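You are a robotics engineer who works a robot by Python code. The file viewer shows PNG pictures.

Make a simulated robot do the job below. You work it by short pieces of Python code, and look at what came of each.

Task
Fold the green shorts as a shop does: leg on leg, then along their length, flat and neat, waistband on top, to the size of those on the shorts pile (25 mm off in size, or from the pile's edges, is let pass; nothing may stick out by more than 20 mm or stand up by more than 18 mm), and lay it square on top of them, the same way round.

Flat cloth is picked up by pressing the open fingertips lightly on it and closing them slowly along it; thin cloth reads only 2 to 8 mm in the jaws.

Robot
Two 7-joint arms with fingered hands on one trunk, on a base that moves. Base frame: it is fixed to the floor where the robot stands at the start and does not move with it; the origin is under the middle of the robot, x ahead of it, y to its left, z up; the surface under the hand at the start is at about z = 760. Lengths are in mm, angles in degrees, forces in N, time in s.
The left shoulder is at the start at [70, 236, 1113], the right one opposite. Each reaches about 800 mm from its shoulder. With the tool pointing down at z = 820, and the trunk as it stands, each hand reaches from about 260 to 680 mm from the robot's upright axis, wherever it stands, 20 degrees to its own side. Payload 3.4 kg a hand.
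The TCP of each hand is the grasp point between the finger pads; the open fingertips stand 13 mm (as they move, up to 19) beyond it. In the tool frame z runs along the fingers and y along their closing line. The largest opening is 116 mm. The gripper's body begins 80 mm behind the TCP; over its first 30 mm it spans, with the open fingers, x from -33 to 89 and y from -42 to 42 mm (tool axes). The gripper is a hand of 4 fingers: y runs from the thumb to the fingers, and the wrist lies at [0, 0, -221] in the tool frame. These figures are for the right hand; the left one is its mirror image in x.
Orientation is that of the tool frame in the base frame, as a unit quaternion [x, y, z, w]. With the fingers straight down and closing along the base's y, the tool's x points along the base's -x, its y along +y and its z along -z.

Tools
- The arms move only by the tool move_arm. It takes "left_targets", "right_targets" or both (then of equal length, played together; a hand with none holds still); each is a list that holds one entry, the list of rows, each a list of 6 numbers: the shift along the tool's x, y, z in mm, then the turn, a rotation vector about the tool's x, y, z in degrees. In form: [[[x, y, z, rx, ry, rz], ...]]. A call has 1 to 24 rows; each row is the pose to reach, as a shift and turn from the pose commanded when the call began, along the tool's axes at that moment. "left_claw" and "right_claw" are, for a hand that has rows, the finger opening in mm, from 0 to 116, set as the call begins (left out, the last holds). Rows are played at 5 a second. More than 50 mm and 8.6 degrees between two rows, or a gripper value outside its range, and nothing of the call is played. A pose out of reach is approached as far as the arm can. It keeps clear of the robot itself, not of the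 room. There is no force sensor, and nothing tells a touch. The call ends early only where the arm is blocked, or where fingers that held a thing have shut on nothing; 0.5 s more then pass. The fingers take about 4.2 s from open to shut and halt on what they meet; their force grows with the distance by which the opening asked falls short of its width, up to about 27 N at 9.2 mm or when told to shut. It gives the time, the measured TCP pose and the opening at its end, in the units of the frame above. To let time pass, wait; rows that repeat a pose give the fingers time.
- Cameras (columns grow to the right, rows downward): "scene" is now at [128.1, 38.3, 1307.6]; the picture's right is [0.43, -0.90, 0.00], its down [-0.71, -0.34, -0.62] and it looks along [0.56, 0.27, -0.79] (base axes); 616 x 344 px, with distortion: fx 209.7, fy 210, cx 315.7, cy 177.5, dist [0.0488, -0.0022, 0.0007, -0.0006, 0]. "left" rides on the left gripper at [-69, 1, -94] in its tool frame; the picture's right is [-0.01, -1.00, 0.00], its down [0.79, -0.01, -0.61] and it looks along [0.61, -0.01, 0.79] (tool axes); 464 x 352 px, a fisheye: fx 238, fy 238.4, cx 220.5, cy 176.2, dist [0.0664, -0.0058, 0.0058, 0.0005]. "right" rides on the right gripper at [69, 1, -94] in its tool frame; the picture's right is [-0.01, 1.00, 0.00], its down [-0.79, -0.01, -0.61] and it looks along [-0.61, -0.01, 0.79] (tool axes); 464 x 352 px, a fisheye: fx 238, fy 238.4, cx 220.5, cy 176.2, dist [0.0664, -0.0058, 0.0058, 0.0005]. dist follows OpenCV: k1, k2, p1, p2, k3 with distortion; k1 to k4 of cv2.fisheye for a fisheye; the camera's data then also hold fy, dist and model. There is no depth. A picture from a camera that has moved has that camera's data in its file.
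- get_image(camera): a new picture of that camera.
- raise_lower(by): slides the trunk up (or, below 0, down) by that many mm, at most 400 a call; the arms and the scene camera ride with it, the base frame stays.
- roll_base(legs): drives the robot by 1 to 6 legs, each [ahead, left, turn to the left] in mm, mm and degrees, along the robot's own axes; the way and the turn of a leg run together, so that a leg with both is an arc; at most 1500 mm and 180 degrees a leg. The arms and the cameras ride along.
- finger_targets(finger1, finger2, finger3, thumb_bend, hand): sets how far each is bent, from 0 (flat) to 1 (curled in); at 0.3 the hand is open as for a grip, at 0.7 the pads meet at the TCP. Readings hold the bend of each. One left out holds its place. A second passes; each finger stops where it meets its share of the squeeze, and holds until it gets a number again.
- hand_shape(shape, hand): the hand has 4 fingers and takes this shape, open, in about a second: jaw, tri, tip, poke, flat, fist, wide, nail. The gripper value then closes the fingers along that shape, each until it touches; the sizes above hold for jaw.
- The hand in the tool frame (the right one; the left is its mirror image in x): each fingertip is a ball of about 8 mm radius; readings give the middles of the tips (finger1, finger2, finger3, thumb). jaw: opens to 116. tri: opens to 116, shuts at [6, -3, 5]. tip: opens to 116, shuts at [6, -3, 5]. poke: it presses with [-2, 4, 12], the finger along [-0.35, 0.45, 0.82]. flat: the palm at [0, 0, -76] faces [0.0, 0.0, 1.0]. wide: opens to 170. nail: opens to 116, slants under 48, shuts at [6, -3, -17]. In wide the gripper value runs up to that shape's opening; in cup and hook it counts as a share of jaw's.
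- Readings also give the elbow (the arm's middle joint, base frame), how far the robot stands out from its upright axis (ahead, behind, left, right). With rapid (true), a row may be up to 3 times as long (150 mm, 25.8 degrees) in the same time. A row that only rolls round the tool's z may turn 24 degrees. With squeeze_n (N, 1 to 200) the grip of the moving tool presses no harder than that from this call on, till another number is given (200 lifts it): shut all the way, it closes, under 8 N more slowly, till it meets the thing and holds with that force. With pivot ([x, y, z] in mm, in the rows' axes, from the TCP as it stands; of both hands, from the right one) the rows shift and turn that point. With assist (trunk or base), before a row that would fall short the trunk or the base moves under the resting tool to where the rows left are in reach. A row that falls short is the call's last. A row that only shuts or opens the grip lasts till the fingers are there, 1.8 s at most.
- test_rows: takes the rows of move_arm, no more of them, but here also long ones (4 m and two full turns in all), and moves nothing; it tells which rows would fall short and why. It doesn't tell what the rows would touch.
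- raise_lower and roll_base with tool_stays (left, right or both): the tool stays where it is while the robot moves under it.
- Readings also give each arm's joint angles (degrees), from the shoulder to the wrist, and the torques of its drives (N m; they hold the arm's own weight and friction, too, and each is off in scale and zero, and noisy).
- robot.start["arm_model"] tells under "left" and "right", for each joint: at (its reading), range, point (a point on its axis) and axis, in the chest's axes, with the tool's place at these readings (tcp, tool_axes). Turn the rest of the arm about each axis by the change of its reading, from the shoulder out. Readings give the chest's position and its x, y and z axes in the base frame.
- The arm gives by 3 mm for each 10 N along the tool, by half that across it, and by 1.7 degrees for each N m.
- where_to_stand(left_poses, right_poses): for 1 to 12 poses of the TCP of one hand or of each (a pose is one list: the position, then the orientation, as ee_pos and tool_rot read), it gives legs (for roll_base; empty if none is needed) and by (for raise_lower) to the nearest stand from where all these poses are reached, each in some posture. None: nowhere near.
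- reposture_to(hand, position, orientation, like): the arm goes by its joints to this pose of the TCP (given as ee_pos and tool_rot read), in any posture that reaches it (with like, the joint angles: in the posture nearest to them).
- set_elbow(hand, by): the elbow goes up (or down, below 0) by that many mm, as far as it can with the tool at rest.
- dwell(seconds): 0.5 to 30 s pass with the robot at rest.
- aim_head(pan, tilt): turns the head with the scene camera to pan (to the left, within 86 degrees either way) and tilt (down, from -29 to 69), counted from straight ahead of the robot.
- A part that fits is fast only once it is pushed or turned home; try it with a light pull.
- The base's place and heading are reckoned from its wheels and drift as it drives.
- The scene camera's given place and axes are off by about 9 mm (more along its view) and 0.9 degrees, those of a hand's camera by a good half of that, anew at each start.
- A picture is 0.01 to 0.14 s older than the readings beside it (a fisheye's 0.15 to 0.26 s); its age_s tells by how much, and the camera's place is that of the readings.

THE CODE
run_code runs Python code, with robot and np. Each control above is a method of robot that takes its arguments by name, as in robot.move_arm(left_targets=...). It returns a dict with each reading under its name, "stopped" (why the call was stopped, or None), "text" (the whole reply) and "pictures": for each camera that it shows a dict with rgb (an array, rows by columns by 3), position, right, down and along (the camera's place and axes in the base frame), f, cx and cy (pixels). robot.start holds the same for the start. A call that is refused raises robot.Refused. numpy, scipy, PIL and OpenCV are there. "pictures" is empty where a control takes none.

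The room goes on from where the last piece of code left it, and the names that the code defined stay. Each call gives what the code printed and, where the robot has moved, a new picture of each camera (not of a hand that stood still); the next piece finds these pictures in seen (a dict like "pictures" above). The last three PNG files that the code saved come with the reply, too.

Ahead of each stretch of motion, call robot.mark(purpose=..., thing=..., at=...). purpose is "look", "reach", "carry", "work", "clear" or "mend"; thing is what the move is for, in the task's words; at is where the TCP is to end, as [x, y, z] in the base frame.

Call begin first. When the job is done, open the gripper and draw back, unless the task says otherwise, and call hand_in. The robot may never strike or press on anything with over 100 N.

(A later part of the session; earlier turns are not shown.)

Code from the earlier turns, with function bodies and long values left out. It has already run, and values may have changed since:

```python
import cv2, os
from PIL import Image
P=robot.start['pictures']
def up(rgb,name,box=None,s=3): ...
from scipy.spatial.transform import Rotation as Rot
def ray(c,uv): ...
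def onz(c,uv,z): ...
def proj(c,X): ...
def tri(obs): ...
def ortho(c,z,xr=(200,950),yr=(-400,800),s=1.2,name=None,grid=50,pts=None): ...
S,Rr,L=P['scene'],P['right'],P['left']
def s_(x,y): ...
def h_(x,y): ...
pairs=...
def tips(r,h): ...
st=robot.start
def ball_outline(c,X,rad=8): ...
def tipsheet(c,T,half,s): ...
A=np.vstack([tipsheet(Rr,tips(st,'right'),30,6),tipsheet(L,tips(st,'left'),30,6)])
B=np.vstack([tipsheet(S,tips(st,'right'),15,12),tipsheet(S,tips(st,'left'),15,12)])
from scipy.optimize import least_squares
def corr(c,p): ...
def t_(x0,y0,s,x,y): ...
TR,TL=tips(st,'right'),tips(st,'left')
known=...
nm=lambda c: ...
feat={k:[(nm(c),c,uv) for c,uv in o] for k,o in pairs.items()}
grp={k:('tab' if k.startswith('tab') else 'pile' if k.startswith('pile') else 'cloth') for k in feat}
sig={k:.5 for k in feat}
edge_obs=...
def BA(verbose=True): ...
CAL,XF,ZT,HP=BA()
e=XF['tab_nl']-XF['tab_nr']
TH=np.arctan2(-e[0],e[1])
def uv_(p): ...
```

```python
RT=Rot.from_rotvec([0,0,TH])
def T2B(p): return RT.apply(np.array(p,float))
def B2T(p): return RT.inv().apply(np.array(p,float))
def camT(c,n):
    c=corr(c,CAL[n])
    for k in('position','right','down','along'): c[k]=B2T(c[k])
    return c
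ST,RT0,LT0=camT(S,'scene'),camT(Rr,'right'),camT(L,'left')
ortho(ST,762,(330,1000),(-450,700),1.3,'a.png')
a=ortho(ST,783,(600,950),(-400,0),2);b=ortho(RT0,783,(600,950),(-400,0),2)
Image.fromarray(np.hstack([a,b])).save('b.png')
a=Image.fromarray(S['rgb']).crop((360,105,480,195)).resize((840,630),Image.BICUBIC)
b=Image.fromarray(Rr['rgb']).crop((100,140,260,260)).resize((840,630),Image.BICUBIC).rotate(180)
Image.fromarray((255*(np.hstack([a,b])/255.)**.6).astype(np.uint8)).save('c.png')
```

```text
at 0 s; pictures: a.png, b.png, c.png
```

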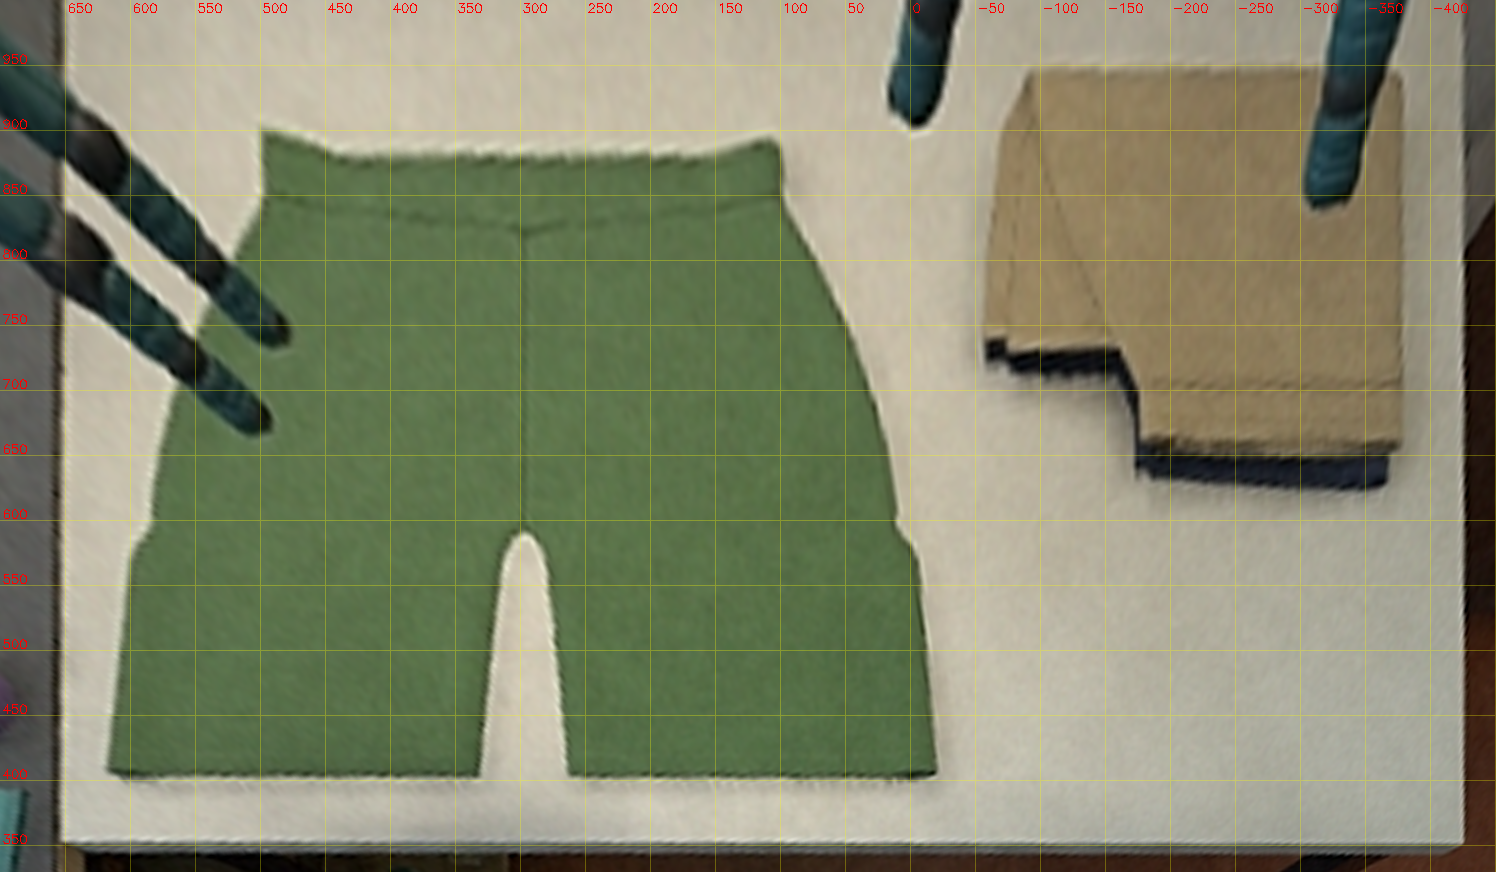

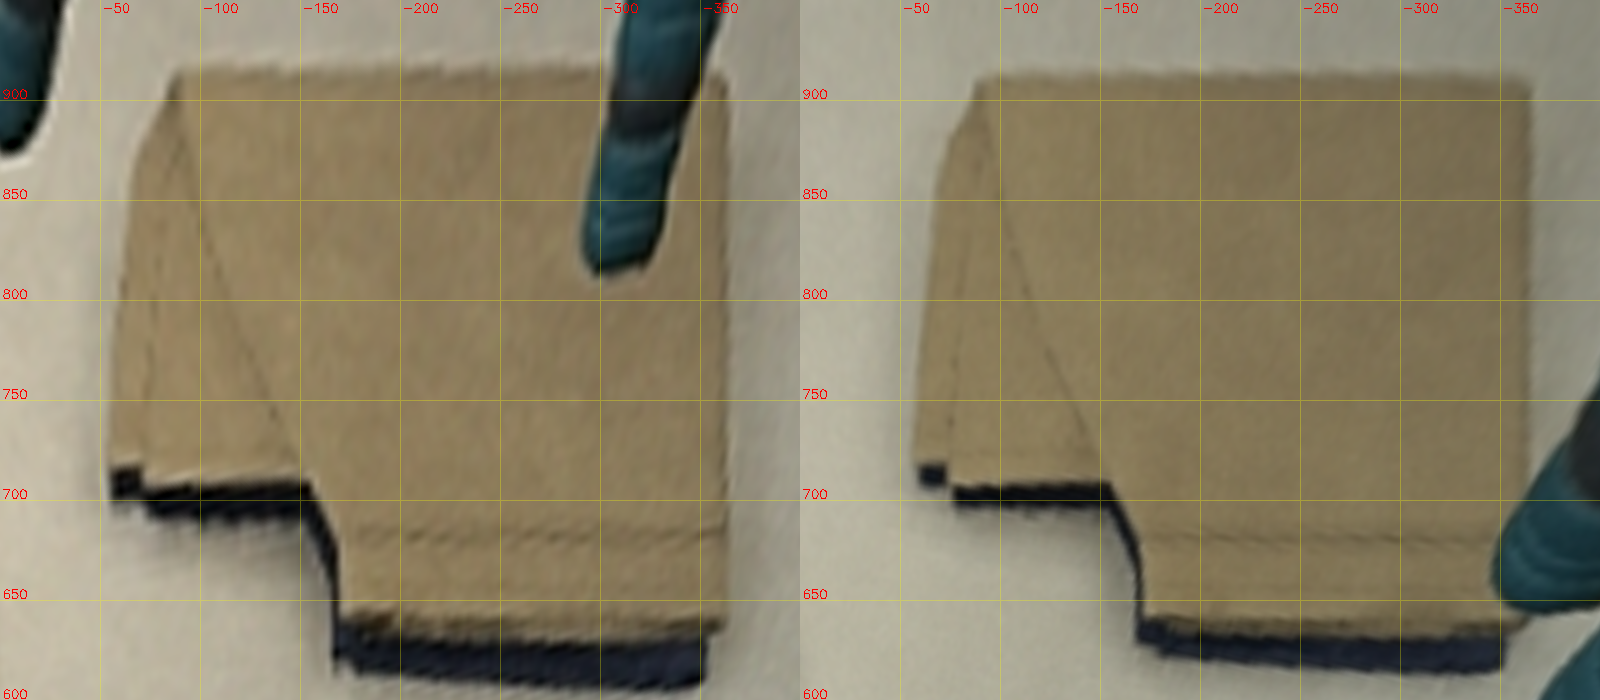

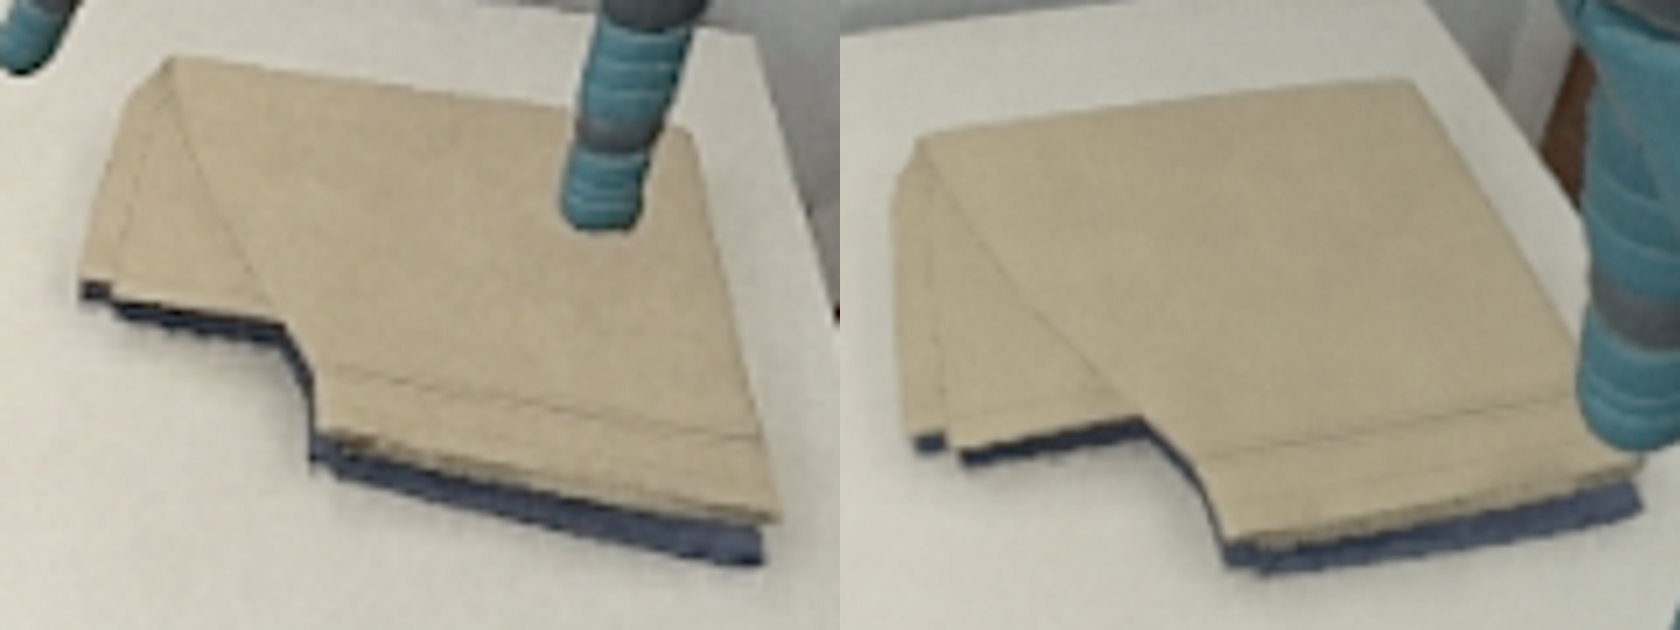

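```python
print('legs',onz(ST,s_(1055,912),0).round(),onz(ST,s_(437,735),0).round(), 'bench foot',onz(ST,s_(318,810),0).round(),onz(ST,s_(318,810),150).round(),onz(LT0,h_(540,465),0).round(),onz(LT0,h_(465,800),0).round(),onz(LT0,h_(490,685),200).round())
for n,uv in [('purple',s_(100,380)),('bottle',(103,150)),('cup',(78,150)),('teal',s_(88,447))]: print(n,onz(ST,uv,750).round())
Sb=corr(S,CAL['scene']);Lb=corr(L,CAL['left'])
for z in(200,250,300):
    print(z,[onz(Sb,p,z)[0][:2].round() for p in [(268,330),(275,315),(290,307),(305,309),(335,326),(360,343)]],[onz(Lb,h_(*p),z)[0][:2].round() for p in [(786,400),(803,480),(860,527),(1105,340),(1090,400)]])
AM=st['arm_model']
def rotm(a,t):
    K=np.array([[0,-a[2],a[1]],[a[2],0,-a[0]],[-a[1],a[0],0]]);return np.eye(3)+np.sin(t)*K+(1-np.cos(t))*K@K
ARM={}
for h in AM:
    m=AM[h];ax=np.array(m['axis']);ax/=np.linalg.norm(ax,axis=1,keepdims=True)
    ARM[h]=dict(at=np.array(m['at']),rng=np.array(m['range']),pt=np.array(m['point']),ax=ax,tcp=np.array(m['tcp']),R=Rot.from_matrix(np.array(m['tool_axes']).T).as_matrix())
def fk(h,q):
    m=ARM[h];R=np.eye(3);t=np.zeros(3);pts=[];axs=[]
    for i in range(7):
        p=R@m['pt'][i]+t;a=R@m['ax'][i];pts.append(p);axs.append(a)
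        Q=rotm(a,np.radians(q[i]-m['at'][i]));R=Q@R;t=Q@(t-p)+p
    return R@m['tcp']+t,R@m['R'],np.array(pts),np.array(axs)
def ik(h,p,R,q0,it=60):
    m=ARM[h];q=np.array(q0,float);lo,hi=m['rng'].T;mid=(lo+hi)/2
    for k in range(it):
        P_,R_,pts,axs=fk(h,q)
        e=np.r_[p-P_,200*Rot.from_matrix(R@R_.T).as_rotvec()]
        J=np.vstack([np.cross(axs,P_-pts).T,200*axs.T])
        Ji=J.T@np.linalg.inv(J@J.T+100*np.eye(6))
        z=(q-mid)/((hi-lo)/2);g=-0.15*z**5
        dq=Ji@e+(np.eye(7)-np.linalg.pinv(J)@J)@g*(k<it-8)
        dq*=min(1,.4/ (np.abs(dq).max()+1e-9))
        q=np.clip(q+np.degrees(dq),lo+2,hi-2)
    P_,R_,pts,axs=fk(h,q)
    return q,np.linalg.norm(np.r_[p-P_,200*Rot.from_matrix(R@R_.T).as_rotvec()]),pts
print(fk('right',AM['right']['at'])[2].round())
for h in ARM:
    pt=ARM[h]['pt'];print(np.linalg.norm(pt[3]-pt[1]),np.linalg.norm(pt[5]-pt[3]))
ortho(ST,0,(-300,1100),(-800,1000),.7,'a.png',100);ortho(LT0,0,(-1000,700),(-500,1200),.6,'b.png',100)
```

```text
legs [[ 373. -402.    0.]] [[374. 616.   0.]] bench foot [[228. 738.   0.]] [[218. 654. 150.]] [[-117.  690.    0.]] [[-1212.  1292.     0.]] [[-479.  884.  200.]]
purple [[469. 748. 750.]]
bottle [[480. 855. 750.]]
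cup [[460. 931. 750.]]
teal [[397. 696. 750.]]
200 [array([ 84., 223.]), array([140., 225.]), array([192., 181.]), array([215., 117.]), array([217., -25.]), array([ 212., -137.])] [array([-13., 245.]), array([-151.,  205.]), array([-242.,   98.]), array([ 112., -237.]), array([  10., -244.])]
250 [array([ 86., 215.]), array([139., 216.]), array([190., 174.]), array([211., 113.]), array([214., -23.]), array([ 208., -130.])] [array([ 13., 255.]), array([-118.,  217.]), array([-204.,  115.]), array([ 131., -201.]), array([  35., -208.])]
300 [array([ 89., 206.]), array([139., 208.]), array([187., 167.]), array([207., 109.]), array([210., -20.]), array([ 205., -122.])] [array([ 39., 264.]), array([-84., 228.]), array([-165.,  133.]), array([ 150., -165.]), array([  59., -172.])]
[[  67. -171.    0.]
 [  67. -238.   -0.]
 [ 129. -240.   54.]
 [ 280. -217.  173.]
 [ 350. -148.  196.]
 [ 466.   23.  202.]
 [ 466.   23.  147.]]
275.05392198621706 304.89717939003634
274.9865996735113 304.8559167869307
at 0 s; pictures: a.png, b.png
```

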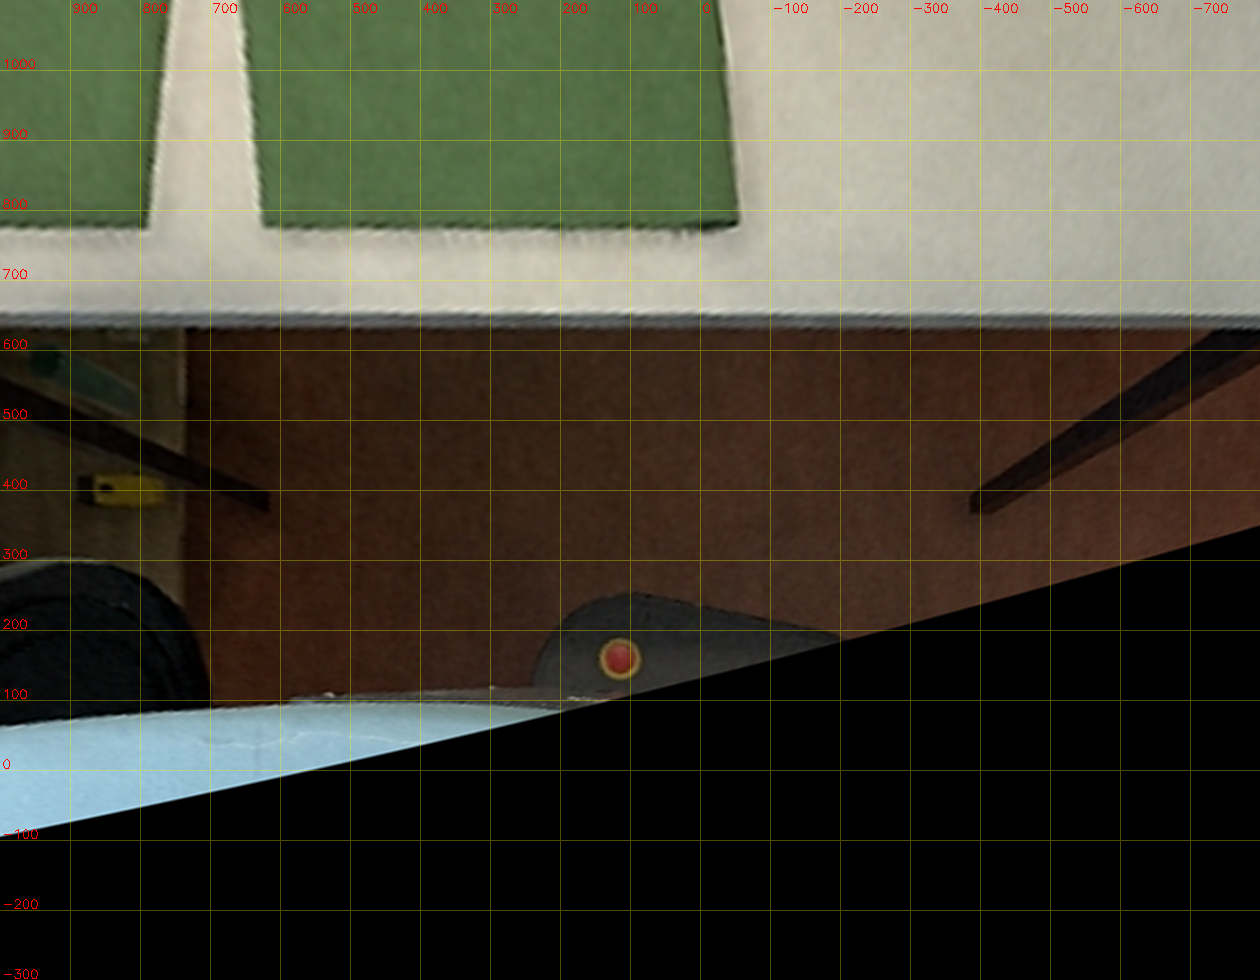

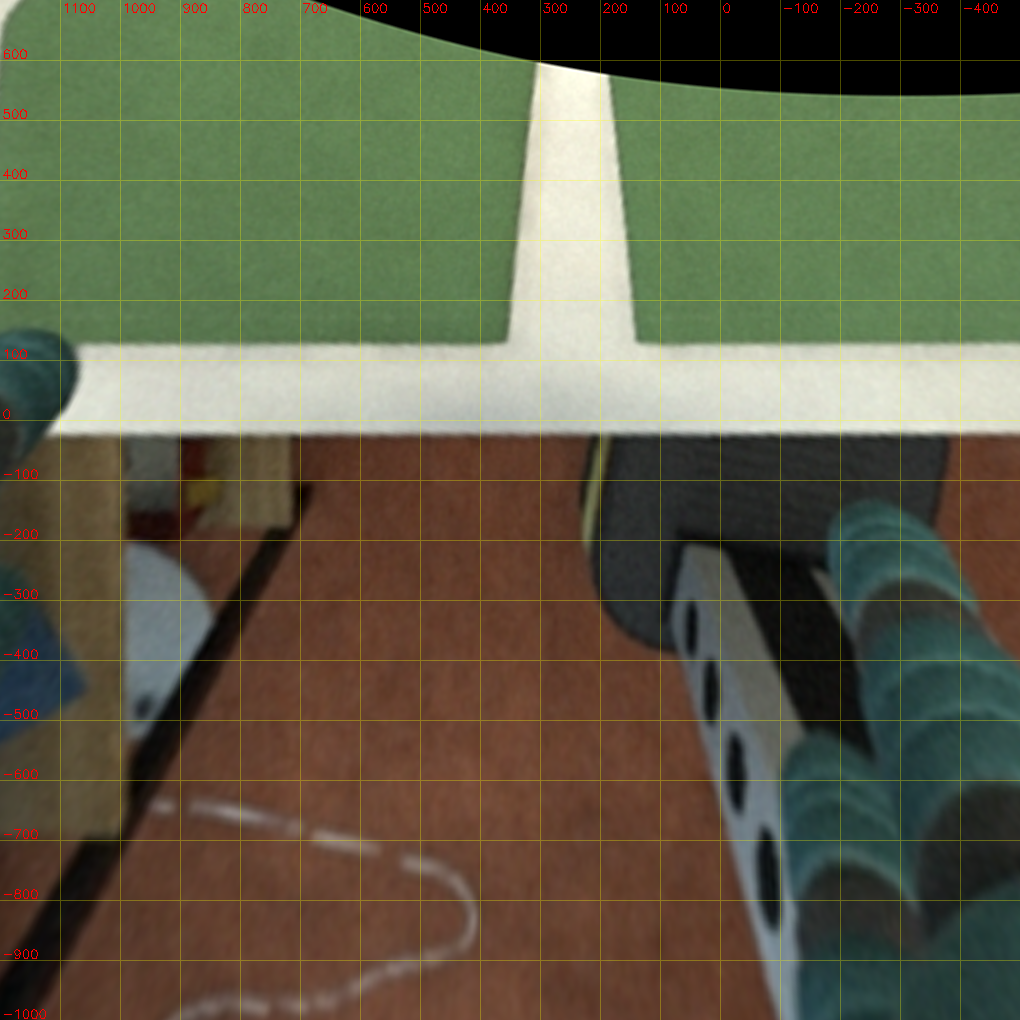

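```python
import itertools,time
def R1(a):
    a=np.radians(a);x=np.array([0,np.cos(a),np.sin(a)]);z=np.array([0,np.sin(a),-np.cos(a)]);return np.c_[x,np.cross(z,x),z]
def tcp_from(c,R,off): return np.array(c,float)-R@np.array(off,float)
def toChest(p,R,stn):
    u0,v0,hd,cz=stn;Q=Rot.from_rotvec([0,0,np.radians(-hd)]).as_matrix()
    return Q@(p-[u0,v0,cz]),Q@R
def clear(pts,tcp):
    # distance of forearm/hand line from a chest+head box
    seg=np.vstack([np.linspace(pts[3],pts[5],7),np.linspace(pts[5],tcp,5)])
    lo=np.array([-150,-150,-200]);hi=np.array([135,150,230])
    d=np.linalg.norm(np.maximum(np.maximum(lo-seg,seg-hi),0),axis=1)
    return d.min()
SEEDS={'left':[[30,60,0,90,0,60,0],[90,30,-60,70,-60,80,-120],[60,70,-40,60,-40,60,100]],'right':[[100,20,-80,60,-40,60,-60],[40,50,0,60,0,60,0],[100,20,-80,60,-40,60,120]]}
def best(h,p,R,stn,seeds=None):
    pc,Rc=toChest(p,R,stn);out=[]
    if np.linalg.norm(pc-221*Rc[:,2]-ARM[h]['pt'][1])>579: return None
    for s in seeds or SEEDS[h]:
        q,e,pts=ik(h,pc,Rc,s,40)
        if e<2:
            lo,hi=ARM[h]['rng'].T;out.append((min(np.minimum(q-lo,hi-q).min(),(clear(pts,pc)-45)/2),q,pts,clear(pts,pc)))
    return max(out,key=lambda o:o[0]) if out else None
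def search(poses,grid,top=8):
    res=[]
    for stn in grid:
        o=[]
        for h,p,R in poses:
            b=best(h,p,R,stn)
            if b is None: break
            o.append(b)
        else: res.append((min(b[0] for b in o),stn,o))
    res.sort(key=lambda r:-r[0])
    for m,stn,o in res[:top]: print(round(m),stn,[(b[1].round().astype(int).tolist(),round(b[3]),round(b[2][3][2]+stn[3])) for b in o])
    return res
def pose1(c,a): R=R1(a);return tcp_from(c,R,[-19,0,8]),R
t0=time.time()
print('start');rs=search([('right',*pose1([850,112,770],60)),('left',*pose1([445,-6,770],38))],itertools.product([100,150,200,250],[-200,-100,0,100],[0,15,30,45,60],[1113]))
print('end');re=search([('right',*pose1([835,478,785],-30)),('left',*pose1([460,596,815],-55))],itertools.product([150,200,250,290],[260,330],[15,30,45,60],[1113]))
print(time.time()-t0)
```

```text
start
11 (250, -200, 30, 1113) [([46, 4, -21, 43, 71, -53, 21], 176, 943), ([98, -7, -123, 120, -96, 94, -83], 68, 1134)]
5 (200, -200, 45, 1113) [([37, 22, -11, 54, 77, -56, 23], 216, 927), ([92, -18, -118, 99, -104, 98, -105], 86, 1107)]
3 (250, -200, 45, 1113) [([26, 20, -7, 72, 68, -56, 33], 192, 893), ([94, -16, -120, 111, -102, 97, -96], 51, 1119)]
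0 (250, -100, 15, 1113) [([53, -1, -33, 33, 85, -57, 11], 178, 968), ([92, -14, -119, 113, -86, 97, -68], 45, 1109)]
-22 (250, -200, 60, 1113) [([4, 31, 12, 88, 74, -55, 37], 236, 884), ([-19, -21, -66, 102, -66, -104, -17], 0, 877)]
end
16 (290, 260, 60, 1113) [([84, 37, -109, 60, -87, 99, -97], 283, 1080), ([75, 19, -100, 61, -43, 91, 154], 240, 1039)]
16 (250, 260, 60, 1113) [([82, 33, -107, 46, -89, 99, -107], 276, 1072), ([73, 9, -97, 46, -45, 95, 153], 217, 1030)]
12 (200, 330, 60, 1113) [([82, 47, -106, 55, -93, 97, -111], 301, 1077), ([72, 1, -98, 49, -44, 87, 160], 202, 1027)]
10 (250, 330, 60, 1113) [([84, 51, -107, 71, -92, 98, -100], 310, 1084), ([75, 14, -102, 68, -42, 81, 162], 230, 1039)]
10 (290, 330, 60, 1113) [([85, 53, -108, 81, -91, 98, -92], 313, 1087), ([76, 23, -104, 79, -43, 78, 162], 224, 1044)]
6 (250, 330, 45, 1113) [([82, 18, -108, 40, -91, 99, -112], 246, 1067), ([75, 40, -103, 89, -43, 71, 166], 240, 1050)]
5 (290, 330, 45, 1113) [([85, 23, -110, 56, -87, 98, -101], 256, 1079), ([72, 48, -100, 98, -47, 71, 167], 215, 1046)]
3.394723892211914
at 0 s; pictures: none, as the robot has not moved
```

```python
LEGS=np.array([[385,-395],[385,628]])
def base_clear(stn):
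    u0,v0,hd=stn[:3];Q=Rot.from_rotvec([0,0,np.radians(-hd)]).as_matrix()[:2,:2]
    d=[]
    for l in list(LEGS)+[[u,680] for u in range(-150,400,50)]:
        p=np.abs(Q@(np.array(l)-[u0,v0]))-135
        d.append(np.linalg.norm(np.maximum(p,0))-100-15)
    return min(d)
def G(*a): return [s for s in itertools.product(*a) if base_clear(s)>35]
for aL in(15,28,38):
    print('start',aL);rs=search([('right',*pose1([850,112,770],55)),('left',*pose1([445,-6,770],aL))],G([140,170,200,230,260],[-200,-150,-100,-50,0,50],[0,15,25,35,45],[1030,1113,1190]),5)
print('end');re=search([('right',*pose1([835,478,785],-28)),('left',*pose1([460,596,815],-60))],G([140,170,200,230,260],[260,300,340],[25,35,45,60,75],[1030,1113,1190]))
```

```text
start 15
26 (200, -150, 35, 1030) [([48, 19, -19, 59, 70, -67, 36], 222, 875), ([105, 3, -106, 117, -86, 85, -104], 125, 1097)]
26 (230, -150, 35, 1190) [([40, 11, -14, 40, 72, -54, 12], 184, 1003), ([77, 3, -118, 111, -116, 84, -99], 100, 1116)]
25 (200, -150, 35, 1113) [([46, 15, -17, 46, 71, -61, 22], 207, 947), ([91, 2, -112, 113, -101, 84, -102], 125, 1107)]
24 (230, -150, 35, 1113) [([38, 15, -15, 60, 67, -61, 30], 192, 920), ([91, 3, -113, 120, -102, 84, -97], 100, 1110)]
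24 (200, -100, 25, 1030) [([55, 14, -28, 49, 77, -67, 30], 218, 898), ([106, 2, -105, 120, -83, 85, -91], 109, 1099)]
start 28
22 (200, -150, 25, 1030) [([63, 3, -24, 32, 71, -64, 24], 209, 929), ([112, -1, -111, 119, -81, 89, -91], 109, 1122)]
19 (230, -150, 25, 1113) [([53, 2, -23, 35, 70, -58, 19], 187, 969), ([96, -3, -118, 119, -96, 90, -83], 82, 1127)]
19 (230, -150, 25, 1030) [([54, 6, -26, 51, 68, -65, 35], 198, 889), ([113, -1, -110, 125, -79, 88, -86], 82, 1127)]
14 (230, -100, 15, 1030) [([61, 0, -34, 39, 77, -64, 26], 196, 918), ([112, -3, -109, 124, -74, 89, -76], 73, 1122)]
14 (200, -150, 35, 1030) [([48, 19, -19, 59, 70, -67, 36], 222, 875), ([110, -9, -109, 112, -83, 90, -99], 96, 1115)]
start 38
12 (200, -150, 25, 1030) [([63, 3, -24, 32, 71, -64, 24], 209, 929), ([113, -11, -113, 113, -77, 95, -90], 95, 1123)]
11 (230, -150, 25, 1030) [([54, 6, -26, 51, 68, -65, 35], 198, 889), ([114, -11, -112, 119, -75, 94, -84], 67, 1128)]
11 (230, -150, 25, 1113) [([53, 2, -23, 35, 70, -58, 19], 187, 969), ([95, -12, -120, 112, -92, 97, -81], 67, 1122)]
10 (230, -100, 15, 1030) [([61, 0, -34, 39, 77, -64, 26], 196, 918), ([112, -13, -111, 116, -70, 95, -76], 64, 1120)]
6 (230, -150, 35, 1190) [([40, 11, -14, 40, 72, -54, 12], 184, 1003), ([74, -17, -124, 96, -112, 102, -92], 58, 1105)]
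end
21 (230, 340, 60, 1190) [([72, 47, -102, 59, -96, 89, -106], 298, 1120), ([59, -1, -91, 37, -54, 91, 151], 173, 1049)]
20 (260, 300, 60, 1190) [([73, 40, -103, 56, -94, 90, -102], 285, 1117), ([60, 3, -91, 36, -53, 95, 146], 184, 1052)]
19 (260, 340, 60, 1190) [([72, 50, -103, 68, -96, 89, -99], 303, 1124), ([59, 8, -94, 52, -51, 87, 153], 194, 1050)]
17 (230, 300, 60, 1113) [([83, 45, -106, 58, -91, 97, -106], 297, 1080), ([71, 5, -98, 46, -41, 94, 155], 206, 1020)]
16 (260, 260, 60, 1113) [([83, 37, -107, 54, -88, 98, -103], 283, 1077), ([71, 8, -97, 42, -42, 99, 150], 214, 1021)]
16 (260, 300, 60, 1113) [([84, 47, -107, 67, -90, 97, -99], 302, 1084), ([72, 13, -100, 58, -40, 89, 156], 225, 1026)]
14 (200, 340, 60, 1113) [([82, 51, -105, 60, -94, 96, -110], 309, 1080), ([70, -1, -97, 45, -42, 90, 158], 195, 1016)]
14 (200, 300, 60, 1113) [([82, 41, -105, 46, -92, 97, -114], 290, 1073), ([68, -8, -90, 24, -49, 101, 151], 180, 1014)]
at 0 s; pictures: none, as the robot has not moved
```

```python
def marg(poses,stn):
    m=99
    for h,p,R in poses:
        b=best(h,p,R,stn)
        if b is None: return -99
        m=min(m,b[0])
    return m
for (aR0,aR1,aL0,aL1) in [(60,-20,15,-62),(65,-10,10,-68)]:
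    print(aR0,aR1,aL0,aL1)
    ps=[('right',*pose1([850,112,770],aR0)),('left',*pose1([445,-6,770],aL0))]
    pe=[('right',*pose1([835,478,785],aR1)),('left',*pose1([460,596,815],aL1))]
    for u0,hd,cz in itertools.product([190,220,250],[30,38,46],[1113,1170]):
        print((u0,hd,cz),'S',[(v,round(marg(ps,(u0,v,hd,cz)))) for v in(-160,-120,-80,-40) if base_clear((u0,v,hd))>25],'E',[(v,round(marg(pe,(u0,v,hd,cz)))) for v in(200,240,280,320)])
```

```text
60 -20 15 -62
(190, 30, 1113) S [(-160, -99), (-120, 23), (-80, 15), (-40, 8)] E [(200, -99), (240, -99), (280, -99), (320, -99)]
(190, 30, 1170) S [(-160, -99), (-120, -99), (-80, -99), (-40, 9)] E [(200, -99), (240, -99), (280, -99), (320, -99)]
(190, 38, 1113) S [(-160, 23), (-120, 16), (-80, 9), (-40, 2)] E [(200, -99), (240, -99), (280, -99), (320, -99)]
(190, 38, 1170) S [(-160, -99), (-120, 16), (-80, 9), (-40, 3)] E [(200, -99), (240, -99), (280, -99), (320, -99)]
(190, 46, 1113) S [(-160, 15), (-120, 9), (-80, 2), (-40, -99)] E [(200, -99), (240, -99), (280, -99), (320, 13)]
(190, 46, 1170) S [(-160, 15), (-120, 9), (-80, 3), (-40, -99)] E [(200, -99), (240, -99), (280, -99), (320, -99)]
(220, 30, 1113) S [(-160, 22), (-120, 24), (-80, 16), (-40, 6)] E [(200, -99), (240, -99), (280, -99), (320, -99)]
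(220, 30, 1170) S [(-160, -99), (-120, 24), (-80, 16), (-40, 6)] E [(200, -99), (240, -99), (280, -99), (320, -99)]
(220, 38, 1113) S [(-160, 25), (-120, 17), (-80, 9), (-40, -4)] E [(200, -99), (240, -99), (280, -99), (320, -99)]
(220, 38, 1170) S [(-160, 25), (-120, 18), (-80, 9), (-40, -4)] E [(200, -99), (240, -99), (280, -99), (320, -99)]
(220, 46, 1113) S [(-160, 18), (-120, 11), (-80, 0), (-40, -99)] E [(200, -99), (240, -99), (280, -99), (320, 13)]
(220, 46, 1170) S [(-160, 18), (-120, 11), (-80, 0), (-40, -99)] E [(200, -99), (240, -99), (280, -99), (320, 17)]
(250, 30, 1113) S [(-120, 13), (-80, 3), (-40, -7)] E [(200, -99), (240, -99), (280, -99), (320, -99)]
(250, 30, 1170) S [(-120, 13), (-80, 3), (-40, -7)] E [(200, -99), (240, -99), (280, -99), (320, -99)]
(250, 38, 1113) S [(-120, 9), (-80, -3), (-40, -15)] E [(200, -99), (240, -99), (280, -99), (320, 10)]
(250, 38, 1170) S [(-120, 9), (-80, -3), (-40, -15)] E [(200, -99), (240, -99), (280, -99), (320, -99)]
(250, 46, 1113) S [(-120, 4), (-80, -10), (-40, -99)] E [(200, -99), (240, -99), (280, 16), (320, 12)]
(250, 46, 1170) S [(-120, 4), (-80, -10), (-40, -99)] E [(200, -99), (240, -99), (280, 17), (320, 17)]
65 -10 10 -68
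(190, 30, 1113) S [(-160, -99), (-120, 28), (-80, 20), (-40, 13)] E [(200, -99), (240, -99), (280, -99), (320, -99)]
(190, 30, 1170) S [(-160, -99), (-120, -99), (-80, -99), (-40, 13)] E [(200, -99), (240, -99), (280, -99), (320, -99)]
(190, 38, 1113) S [(-160, 28), (-120, 20), (-80, 13), (-40, 6)] E [(200, -99), (240, -99), (280, -99), (320, -99)]
(190, 38, 1170) S [(-160, -99), (-120, 20), (-80, 13), (-40, 7)] E [(200, -99), (240, -99), (280, -99), (320, -99)]
(190, 46, 1113) S [(-160, 20), (-120, 13), (-80, 6), (-40, -99)] E [(200, -99), (240, -99), (280, 19), (320, 17)]
(190, 46, 1170) S [(-160, 19), (-120, 13), (-80, 7), (-40, -99)] E [(200, -99), (240, -99), (280, -99), (320, 23)]
(220, 30, 1113) S [(-160, 20), (-120, 24), (-80, 21), (-40, 11)] E [(200, -99), (240, -99), (280, -99), (320, -99)]
(220, 30, 1170) S [(-160, -99), (-120, 27), (-80, 21), (-40, 11)] E [(200, -99), (240, -99), (280, -99), (320, -99)]
(220, 38, 1113) S [(-160, 26), (-120, 22), (-80, 15), (-40, 3)] E [(200, -99), (240, -99), (280, -99), (320, 15)]
(220, 38, 1170) S [(-160, 30), (-120, 22), (-80, 15), (-40, 3)] E [(200, -99), (240, -99), (280, -99), (320, 21)]
(220, 46, 1113) S [(-160, 23), (-120, 15), (-80, 7), (-40, -99)] E [(200, -99), (240, -99), (280, 20), (320, 16)]
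(220, 46, 1170) S [(-160, 22), (-120, 16), (-80, 7), (-40, -7)] E [(200, -99), (240, -99), (280, 18), (320, 22)]
(250, 30, 1113) S [(-120, 18), (-80, 8), (-40, -2)] E [(200, -99), (240, -99), (280, -99), (320, 15)]
(250, 30, 1170) S [(-120, 18), (-80, 8), (-40, -2)] E [(200, -99), (240, -99), (280, -99), (320, -99)]
(250, 38, 1113) S [(-120, 15), (-80, 3), (-40, -9)] E [(200, -99), (240, -99), (280, 18), (320, 15)]
(250, 38, 1170) S [(-120, 15), (-80, 3), (-40, -9)] E [(200, -99), (240, -99), (280, -99), (320, 20)]
(250, 46, 1113) S [(-120, 11), (-80, -3), (-40, -18)] E [(200, -99), (240, 17), (280, 19), (320, 16)]
(250, 46, 1170) S [(-120, 11), (-80, -3), (-40, -18)] E [(200, -99), (240, 12), (280, 22), (320, 21)]
at 0 s; pictures: none, as the robot has not moved
```

```python
from scipy.spatial.transform import Slerp
def poseB(r,h): return np.array(r[h+'_ee_pos'],float),Rot.from_quat(r[h+'_tool_rot']).as_matrix()
def rows_from(p0,R0,poses):
    return [list(map(float,np.r_[R0.T@(p-p0),np.degrees(Rot.from_matrix(R0.T@R).as_rotvec())])) for p,R in poses]
def virt(p,R,stn):
    pc,Rc=toChest(p,R,stn);return pc+np.array(st['chest position']),Rc
def Rz(d): return Rot.from_rotvec([0,0,np.radians(d)]).as_matrix()
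def fold1_keys(S1,D):
    S2=(S1[0],S1[1]+D)+tuple(S1[2:])
    r=[(pose1([850,60,860],62),S1),(pose1([850,112,770],62),S1),(pose1([835,297-D/2,850],50),S1),(pose1([835,297+D/2,850],15),S2),(pose1([835,478,790],-15),S2)]
    l=[(pose1([445,0,860],12),S1),(pose1([445,-6,770],12),S1),(pose1([470,50,920],8),S1),(pose1([480,297-D/2,1000],0),S1),(pose1([470,550,920],-35),S2),(pose1([460,596,815],-65),S2)]
    return [virt(*p,s) for p,s in r],[virt(*p,s) for p,s in l]
def follow(h,q,poses):
    p0,R0=fk(h,q)[:2];out=[]
    for p,R in poses:
        pc=p-np.array(st['chest position']);rv=Rot.from_matrix(R@R0.T).as_rotvec();n=int(max(np.linalg.norm(pc-p0)/30,np.linalg.norm(rv)/.15))+1;em=0
        for t in np.arange(1,n+1)/n:
            q,e,pts=ik(h,p0+(pc-p0)*t,Rot.from_rotvec(rv*t).as_matrix()@R0,q,12);em=max(em,e)
        print('  ',q.round().astype(int),round(em,1),round(clear(pts,pc)),round(pts[3][2]+1113));p0,R0=pc,R
    return q
for S1 in [(230,-90,43,1113),(230,-110,45,1113)]:
    r,l=fold1_keys(S1,330)
    pr,Rr0=poseB(st,'right');pl,Rl0=poseB(st,'left')
    turn=[(pr+(r[0][0]-pr)*t,Rz(a)@Rr0) for t,a in((.25,70),(.5,140),(.7,200))]
    print(S1);follow('right',AM['right']['at'],turn+r);print();follow('right',[40,15,-15,55,70,-60,25],r);print();follow('left',AM['left']['at'],l)
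    for h,p0,R0,ps in(('right',pr,Rr0,turn+r),('left',pl,Rl0,l)):
        try: print(h,robot.test_rows(**{h+'_targets':[rows_from(p0,R0,ps)]})['text'])
        except robot.Refused as e: print('refused',e)
```

```text
(230, -90, 43, 1113)
   [ 118   19 -103   79  -63   93   77] 0.0 228 1234
   [ 110   33 -101   85  -73   91    1] 0.0 266 1192
   [ 104   41 -101   84  -80   90  -68] 0.0 289 1161
   [  59   79  -77   94  -33   31 -167] 0.0 347 1078
   [  36   60  -55   79  -47   32 -167] 0.0 314 995
   [  57   63  -65   91  -78   41 -125] 0.0 323 1044
   [  79   42  -78   72  -94   77 -109] 0.0 292 1075
   [  81    9  -93   27  -97   91 -118] 23.0 227 1067

   [  9  40   8  94  87 -67  37] 0.0 266 913
   [ 15  31  -1  79  84 -60  25] 0.0 230 894
   [ 26  38 -11  91  71 -69  53] 0.0 258 929
   [ 58  33 -42  72  61 -93  66] 0.0 265 1005
   [ 74   8 -65  27  54 -97  59] 24.1 222 1048

   [-64 145  79 130 -83  78 -93] 238.3 104 1215
   [-64 145  68 132 -99  72 -84] 298.0 121 1210
   [ -64  145   83  122  -75   81 -112] 272.1 148 1216
   [ -60  145   83  112  -63   85 -137] 144.8 207 1231
   [ -64  140   63   98  -40   71 -170] 60.9 266 1202
   [ -64  134   60   83  -16   78 -170] 259.5 292 1192
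right right hand would fall short: row 3, 4, 5, 6, 7, 8 (row 3: joint 3, 7 at its end (1 is at the shoulder); short by 29.0 mm and 109.0 degrees; no clear posture reaches the last pose from here; it does with the base 100.0 mm ahead and 0.0 to the left; it does with the tool turned by [22.0, -20.0, 0.0] degrees about the base axes; with assist the robot looks for a place from which the rows are in reach)
right fingertips at the last pose, as now bent (base frame): [[680.0, -255.0, 783.0], [655.0, -282.0, 793.0], [559.0, -192.0, 793.0], [584.0, -165.0, 783.0]]
left left hand would fall short: row 1, 2, 3, 4, 5, 6 (row 1: joint 1, 2 at its end (1 is at the shoulder); short by 181.0 mm and 45.0 degrees; another posture of the arm reaches the last pose; with assist the robot looks for a place from which the rows are in reach)
left fingertips at the last pose, as now bent (base frame): [[463.0, 61.0, 817.0], [474.0, 73.0, 782.0], [377.0, 163.0, 782.0], [366.0, 151.0, 817.0]]
(230, -110, 45, 1113)
   [ 118   19 -103   79  -64   93   77] 0.0 228 1234
   [ 110   33 -101   85  -73   91    0] 0.0 267 1192
   [ 104   41 -101   84  -80   90  -68] 0.0 289 1161
   [  59   80  -78   94  -33   30 -166] 0.0 348 1079
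   [  37   60  -55   79  -47   30 -166] 0.0 315 996
   [  58   64  -67   90  -78   39 -124] 0.0 324 1046
   [  79   42  -79   70  -94   77 -108] 0.0 292 1077
   [  81   10  -93   27  -97   91 -117] 28.5 229 1067

   [  9  40   9  94  86 -66  38] 0.0 266 912
   [ 15  31  -1  79  83 -58  26] 0.0 229 893
   [ 27  38 -11  90  70 -68  54] 0.0 257 929
   [ 59  32 -41  70  60 -93  67] 0.0 265 1006
   [ 73   9 -64  28  53 -98  61] 30.0 225 1047

   [-64 145  78 129 -84  78 -97] 228.9 114 1214
   [-64 145  68 132 -99  72 -88] 288.6 130 1209
   [ -64  145   82  121  -76   81 -116] 263.2 160 1216
   [ -61  145   83  109  -63   85 -141] 140.6 215 1227
   [ -64  142   65   93  -40   74 -170] 79.3 268 1205
   [ -64  136   62   78  -16   81 -170] 272.9 286 1197
right right hand would fall short: row 3, 4, 5, 6, 7, 8 (row 3: joint 3, 7 at its end (1 is at the shoulder); short by 29.0 mm and 108.0 degrees; no clear posture reaches the last pose from here; it does with the base 100.0 mm ahead and 0.0 to the left; it does with the tool turned by [21.0, -21.0, 0.0] degrees about the base axes; with assist the robot looks for a place from which the rows are in reach)
right fingertips at the last pose, as now bent (base frame): [[685.0, -264.0, 783.0], [659.0, -290.0, 793.0], [566.0, -197.0, 793.0], [592.0, -171.0, 783.0]]
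left left hand would fall short: row 1, 2, 3, 4, 5, 6 (row 1: joint 1, 2 at its end (1 is at the shoulder); short by 173.0 mm and 44.0 degrees; another posture of the arm reaches the last pose; with assist the robot looks for a place from which the rows are in reach)
left fingertips at the last pose, as now bent (base frame): [[479.0, 59.0, 817.0], [490.0, 71.0, 782.0], [397.0, 164.0, 782.0], [385.0, 153.0, 817.0]]
at 0 s; pictures: scene
```

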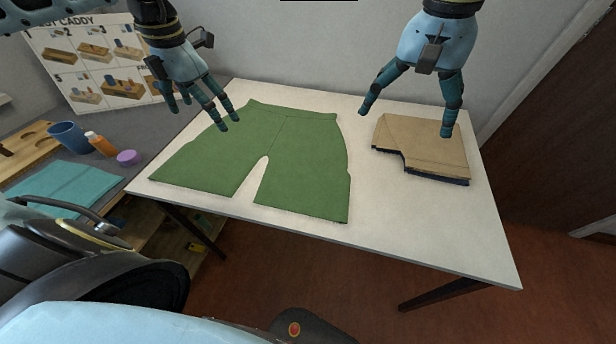

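```python
def keys1(S1,S1b,D):
    S2=(S1b[0],S1b[1]+D)+tuple(S1b[2:])
    r=[(pose1([846,70,840],62),S1),(pose1([846,116,770],62),S1),(pose1([826,297-D/2,890],45),S1),(pose1([826,297-D/2,890],45),S1b),(pose1([826,400+30,880],15),S2),(pose1([826,474,795],-20),S2)]
    l=[(pose1([448,-10,840],33),S1),(pose1([448,0,770],33),S1),(pose1([470,40,900],22),S1),(pose1([476,297-D/2,1020],-5),S1),(pose1([476,297-D/2,1020],-5),S1b),(pose1([470,545,920],-35),S2),(pose1([468,590,810],-52),S2)]
    return [virt(*p,s) for p,s in r],[virt(*p,s) for p,s in l]
def plist(ps): return [list(map(float,np.r_[p,Rot.from_matrix(R).as_quat()])) for p,R in ps]
for S1,S1b in [((205,-140,27,1113),(240,40,52,1113)),((190,-140,30,1113),(230,50,55,1113))]:
    r,l=keys1(S1,S1b,260)
    print(S1,base_clear(S1),base_clear((S1b[0],S1b[1]+260,S1b[2])))
    follow('right',[50,10,-20,50,70,-60,25],r);print();follow('left',[95,0,-115,115,-96,90,-85],l)
    w=robot.where_to_stand(left_poses=plist(l),right_poses=plist(r));print(w['text'] if w else None)
up(S['rgb'],'a.png',(20,90,170,230),7)
```

```text
(205, -140, 27, 1113) 58.92495362115221 76.23769792094419
   [ 45  15 -18  58  77 -66  25] 0.0 205 944
   [ 55   4 -18  26  81 -58   5] 0.0 197 977
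   [ 70   1 -37  35  67 -67  42] 0.0 212 1043
   [-25  64  32 113  93 -64  57] 0.0 336 1007
   [-31 114  17 104 112 -56  71] 0.0 328 1200
   [-64 145  33  67 123 -74  72] 90.3 278 1194

   [ 105   -9 -110  112  -83   96  -90] 0.0 91 1175
   [  98  -12 -120  109  -91   91  -88] 0.0 96 1137
   [ 115   12 -107  121  -79   90 -104] 0.0 152 1223
   [ 116   54  -95  115  -65   95 -144] 0.0 241 1193
   [ 115    3  -85  104  -60   86 -130] 0.0 126 1235
   [  81   28  -83   98  -64   83 -163] 0.0 216 1079
   [  47   18  -55   72  -82  101 -170] 54.4 203 944
legs: [[75.0, 75.0, 0.0], [0.0, 0.0, -15.0]]
by: -100.0
(190, -140, 30, 1113) 68.33647796503186 67.00896230615362
   [ 45  18 -16  57  78 -66  24] 0.0 215 946
   [ 55   7 -16  24  81 -58   4] 0.0 207 981
   [ 70   5 -34  35  66 -68  41] 0.0 219 1041
   [-27  56  41 113  90 -72  54] 0.0 325 979
   [-20 100  12 105 102 -66  71] 0.0 343 1154
   [-64 145  27  69 124 -72  71] 53.6 279 1192

   [ 105  -12 -110  107  -85   97  -95] 0.0 99 1172
   [  97  -14 -119  104  -93   92  -93] 0.0 104 1131
   [ 113    8 -106  115  -80   91 -109] 0.0 163 1217
   [ 114   46  -94  108  -65   95 -147] 0.0 245 1199
   [ 116   -3  -84   98  -61   86 -132] 0.0 118 1234
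   [  81   20  -83   93  -64   84 -163] 0.0 212 1078
   [  50   12  -57   67  -83  101 -170] 58.2 190 949
legs: None
by: None
at 0 s; pictures: scene, a.png
```

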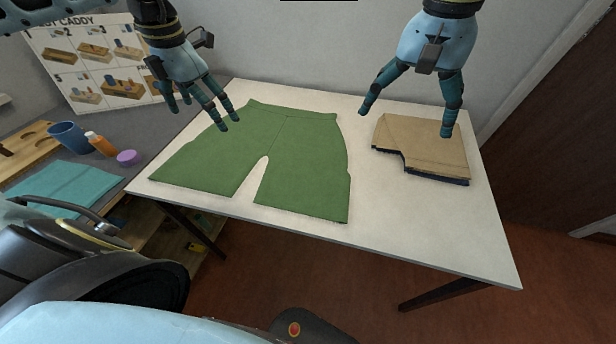

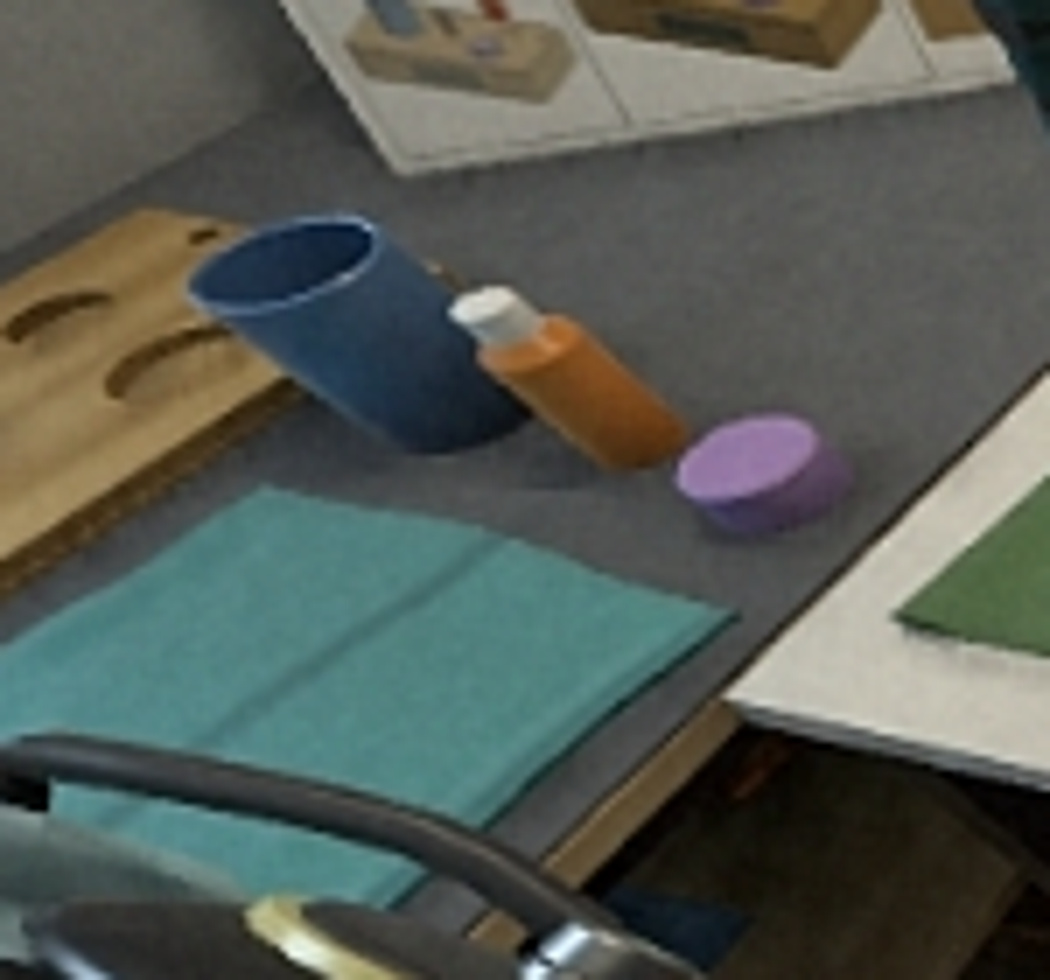

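```python
FL=np.diag([-1.,-1,1])
def pose1f(c,a): p,R=pose1(c,a);return p,R@FL
SEEDS={'left':[[95,0,-115,115,-96,90,90],[70,20,-95,70,-45,90,-20]],'right':[[90,10,-80,40,-70,50,30],[82,40,-105,55,-90,97,75]]}
for aL in(25,33):
    print('start',aL);rs=search([('right',*pose1f([846,116,770],43)),('left',*pose1f([448,0,770],aL))],G([190,210,230,250],[-160,-140,-120,-100,-80],[20,25,30,35,40],[1050,1113]),5)
print('end');re=search([('right',*pose1f([826,474,795],-33)),('left',*pose1f([468,590,810],-47))],G([220,250,280],[260,290,320],[45,55,65],[1050,1113,1170]))
for zb in(700,730,760):
    b=onz(ST,(112.9,152.9),zb)[0];d=ray(ST,(89.3,132.9))[0];t=np.linalg.norm((b-ST['position'])[:2])/np.linalg.norm(d[:2]);print(b.round(),(ST['position']+d*t).round())
print(tri([(ST,(20+750/7,90+458/7)),(LT0,h_(72,387))]),tri([(ST,(20+738/7,90+612/7)),(LT0,h_(176,456))]))
```

```text
start 25
23 (210, -140, 25, 1050) [([77, 9, -79, 32, -70, 55, 34], 226, 992), ([109, 0, -113, 121, -84, 87, 90], 106, 1128)]
23 (210, -160, 30, 1050) [([76, 18, -80, 41, -72, 52, 40], 242, 990), ([108, 0, -113, 119, -86, 87, 85], 111, 1127)]
22 (210, -160, 30, 1113) [([70, 10, -78, 27, -69, 50, 28], 221, 1028), ([96, -1, -117, 115, -98, 88, 87], 111, 1128)]
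22 (230, -140, 25, 1113) [([70, 10, -80, 34, -71, 48, 32], 219, 1024), ([97, -1, -118, 120, -96, 87, 96], 88, 1133)]
21 (190, -160, 30, 1050) [([77, 9, -77, 23, -68, 56, 30], 227, 996), ([107, -1, -112, 115, -87, 87, 81], 129, 1122)]
start 33
18 (230, -140, 20, 1050) [([77, 0, -80, 26, -70, 55, 32], 209, 995), ([111, -4, -115, 123, -79, 89, 100], 81, 1137)]
15 (210, -140, 25, 1050) [([77, 9, -79, 32, -70, 55, 34], 226, 992), ([110, -8, -114, 116, -81, 91, 92], 94, 1130)]
15 (230, -140, 25, 1050) [([76, 16, -81, 46, -73, 51, 43], 238, 988), ([110, -8, -114, 120, -80, 90, 96], 76, 1133)]
15 (210, -160, 30, 1050) [([76, 18, -80, 41, -72, 52, 40], 242, 990), ([110, -8, -114, 115, -84, 91, 87], 97, 1130)]
15 (190, -160, 30, 1050) [([77, 9, -77, 23, -68, 56, 30], 227, 996), ([109, -8, -114, 111, -84, 92, 84], 114, 1125)]
end
20 (250, 320, 65, 1170) [([76, 54, -106, 69, -93, 95, 82], 312, 1119), ([65, 1, -94, 53, -61, 84, -20], 192, 1055)]
20 (280, 320, 65, 1170) [([77, 55, -107, 76, -92, 95, 88], 314, 1121), ([66, 9, -95, 64, -61, 82, -17], 208, 1056)]
20 (250, 290, 65, 1170) [([77, 47, -107, 60, -91, 95, 79], 299, 1114), ([66, -2, -94, 43, -60, 89, -26], 187, 1059)]
20 (280, 290, 65, 1170) [([77, 48, -107, 68, -90, 95, 86], 302, 1118), ([67, 7, -95, 56, -59, 86, -23], 205, 1060)]
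19 (280, 320, 55, 1170) [([78, 35, -109, 61, -91, 96, 83], 278, 1113), ([65, 26, -95, 79, -61, 76, -13], 241, 1060)]
19 (220, 320, 55, 1170) [([75, 29, -106, 39, -93, 96, 67], 262, 1098), ([65, 12, -93, 61, -60, 80, -15], 214, 1056)]
19 (250, 320, 55, 1170) [([77, 33, -108, 52, -92, 96, 75], 273, 1107), ([65, 19, -94, 71, -60, 77, -14], 229, 1058)]
19 (280, 260, 65, 1170) [([77, 41, -107, 58, -89, 96, 83], 289, 1112), ([67, 4, -95, 45, -59, 90, -29], 199, 1063)]
[508. 887. 700.] [506. 887. 798.]
[489. 843. 730.] [488. 843. 823.]
[471. 799. 760.] [470. 800. 848.]
(array([460.08631044, 716.5452816 , 779.48468583]), [2.4, 2.4]) (array([389.94679742, 674.5215742 , 766.04741694]), [0.2, 0.2])
at 0 s; pictures: none, as the robot has not moved
```

```python
def keys1(S1,S1b,D):
    S2=(S1b[0],S1b[1]+D)+tuple(S1b[2:])
    r=[(pose1f([846,100,845],43),S1),(pose1f([846,116,770],43),S1),(pose1f([826,297-D/2,890],38),S1),(pose1f([826,297-D/2,890],38),S1b),(pose1f([826,400+35,880],10),S2),(pose1f([826,474,800],-30),S2)]
    l=[(pose1f([448,0,845],30),S1),(pose1f([448,0,770],33),S1),(pose1f([470,40,900],22),S1),(pose1f([476,297-D/2,1020],-8),S1),(pose1f([476,297-D/2,1020],-8),S1b),(pose1f([470,545,920],-30),S2),(pose1f([468,590,815],-42),S2)]
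    return [virt(*p,s) for p,s in r],[virt(*p,s) for p,s in l]
for S1,S1b in [((222,-130,25,1113),(250,50,55,1113))]:
    r,l=keys1(S1,S1b,260)
    print(S1,base_clear(S1),base_clear((S1b[0],S1b[1]+260,S1b[2])))
    follow('right',[70,10,-80,34,-71,48,32],r);print();follow('left',[95,0,-115,115,-96,90,95],l)
    for a,b in ((l[:2],r[:2]),(l[2:5],r[2:4]),(l[5:],r[4:])):
        w=robot.where_to_stand(left_poses=plist(a),right_poses=plist(b));print(w['text'] if w else None)
    for h,ps in(('right',r),('left',l)):
        p0,R0=poseB(st,h);print(h,robot.test_rows(**{h+'_targets':[rows_from(p0,R0,ps)]})['text'])
    print(robot.test_rows(left_targets=[rows_from(*poseB(st,'left'),l[1:2])])['text'])
```

```text
(222, -130, 25, 1113) 59.0583402284463 67.75982621161012
   [ 76  21 -80  51 -73  53  43] 0.0 249 1054
   [ 69  10 -77  33 -72  50  30] 0.0 220 1023
   [ 84   3 -80  33 -77  60  47] 0.0 219 1089
   [ 69 106 -78 117 -69  46  57] 0.0 345 1135
   [ 67  83 -66 107 -90  82  78] 0.0 337 1100
   [  78   40  -93   62 -100  106   78] 0.0 287 1063

   [ 106   -4 -109  119  -82   94   94] 0.0 83 1182
   [  99  -12 -120  112  -90   90   97] 0.0 79 1139
   [ 116   13 -107  125  -77   89   81] 0.0 133 1228
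   [118  60 -96 120 -62  94  37] 0.0 231 1188
   [119   2 -87 104 -55  81  46] 0.0 107 1250
   [ 94  24 -95 101 -58  76  17] 0.0 200 1130
   [ 76  24 -96  82 -58  77  -5] 0.0 250 1048
legs: [[0.0, -75.0, 0.0], [0.0, 0.0, 30.0]]
by: -100.0
legs: [[75.0, -75.0, 0.0], [0.0, 0.0, 15.0]]
by: -200.0
legs: [[75.0, 0.0, 0.0]]
by: 0.0
right every row is in reach
right fingertips at the last pose, as now bent (base frame): [[429.0, -322.0, 802.0], [456.0, -303.0, 783.0], [532.0, -411.0, 783.0], [505.0, -430.0, 802.0]]
left left hand would fall short: row 1, 2, 3, 4, 5, 6, 7 (row 1: joint 4 at its end (1 is at the shoulder); short by 241.0 mm and 40.0 degrees; another posture of the arm reaches the last pose; with assist the robot looks for a place from which the rows are in reach)
left fingertips at the last pose, as now bent (base frame): [[343.0, 54.0, 792.0], [320.0, 38.0, 817.0], [395.0, -70.0, 818.0], [419.0, -54.0, 792.0]]
left hand would fall short: row 1 (row 1: joint 4 at its end (1 is at the shoulder); short by 287.0 mm and 44.0 degrees; another posture of the arm reaches the last pose; with assist the robot looks for a place from which the rows are in reach)
left fingertips at the last pose, as now bent (base frame): [[214.0, 79.0, 793.0], [201.0, 50.0, 773.0], [320.0, -6.0, 773.0], [334.0, 23.0, 793.0]]
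at 0 s; pictures: scene
```

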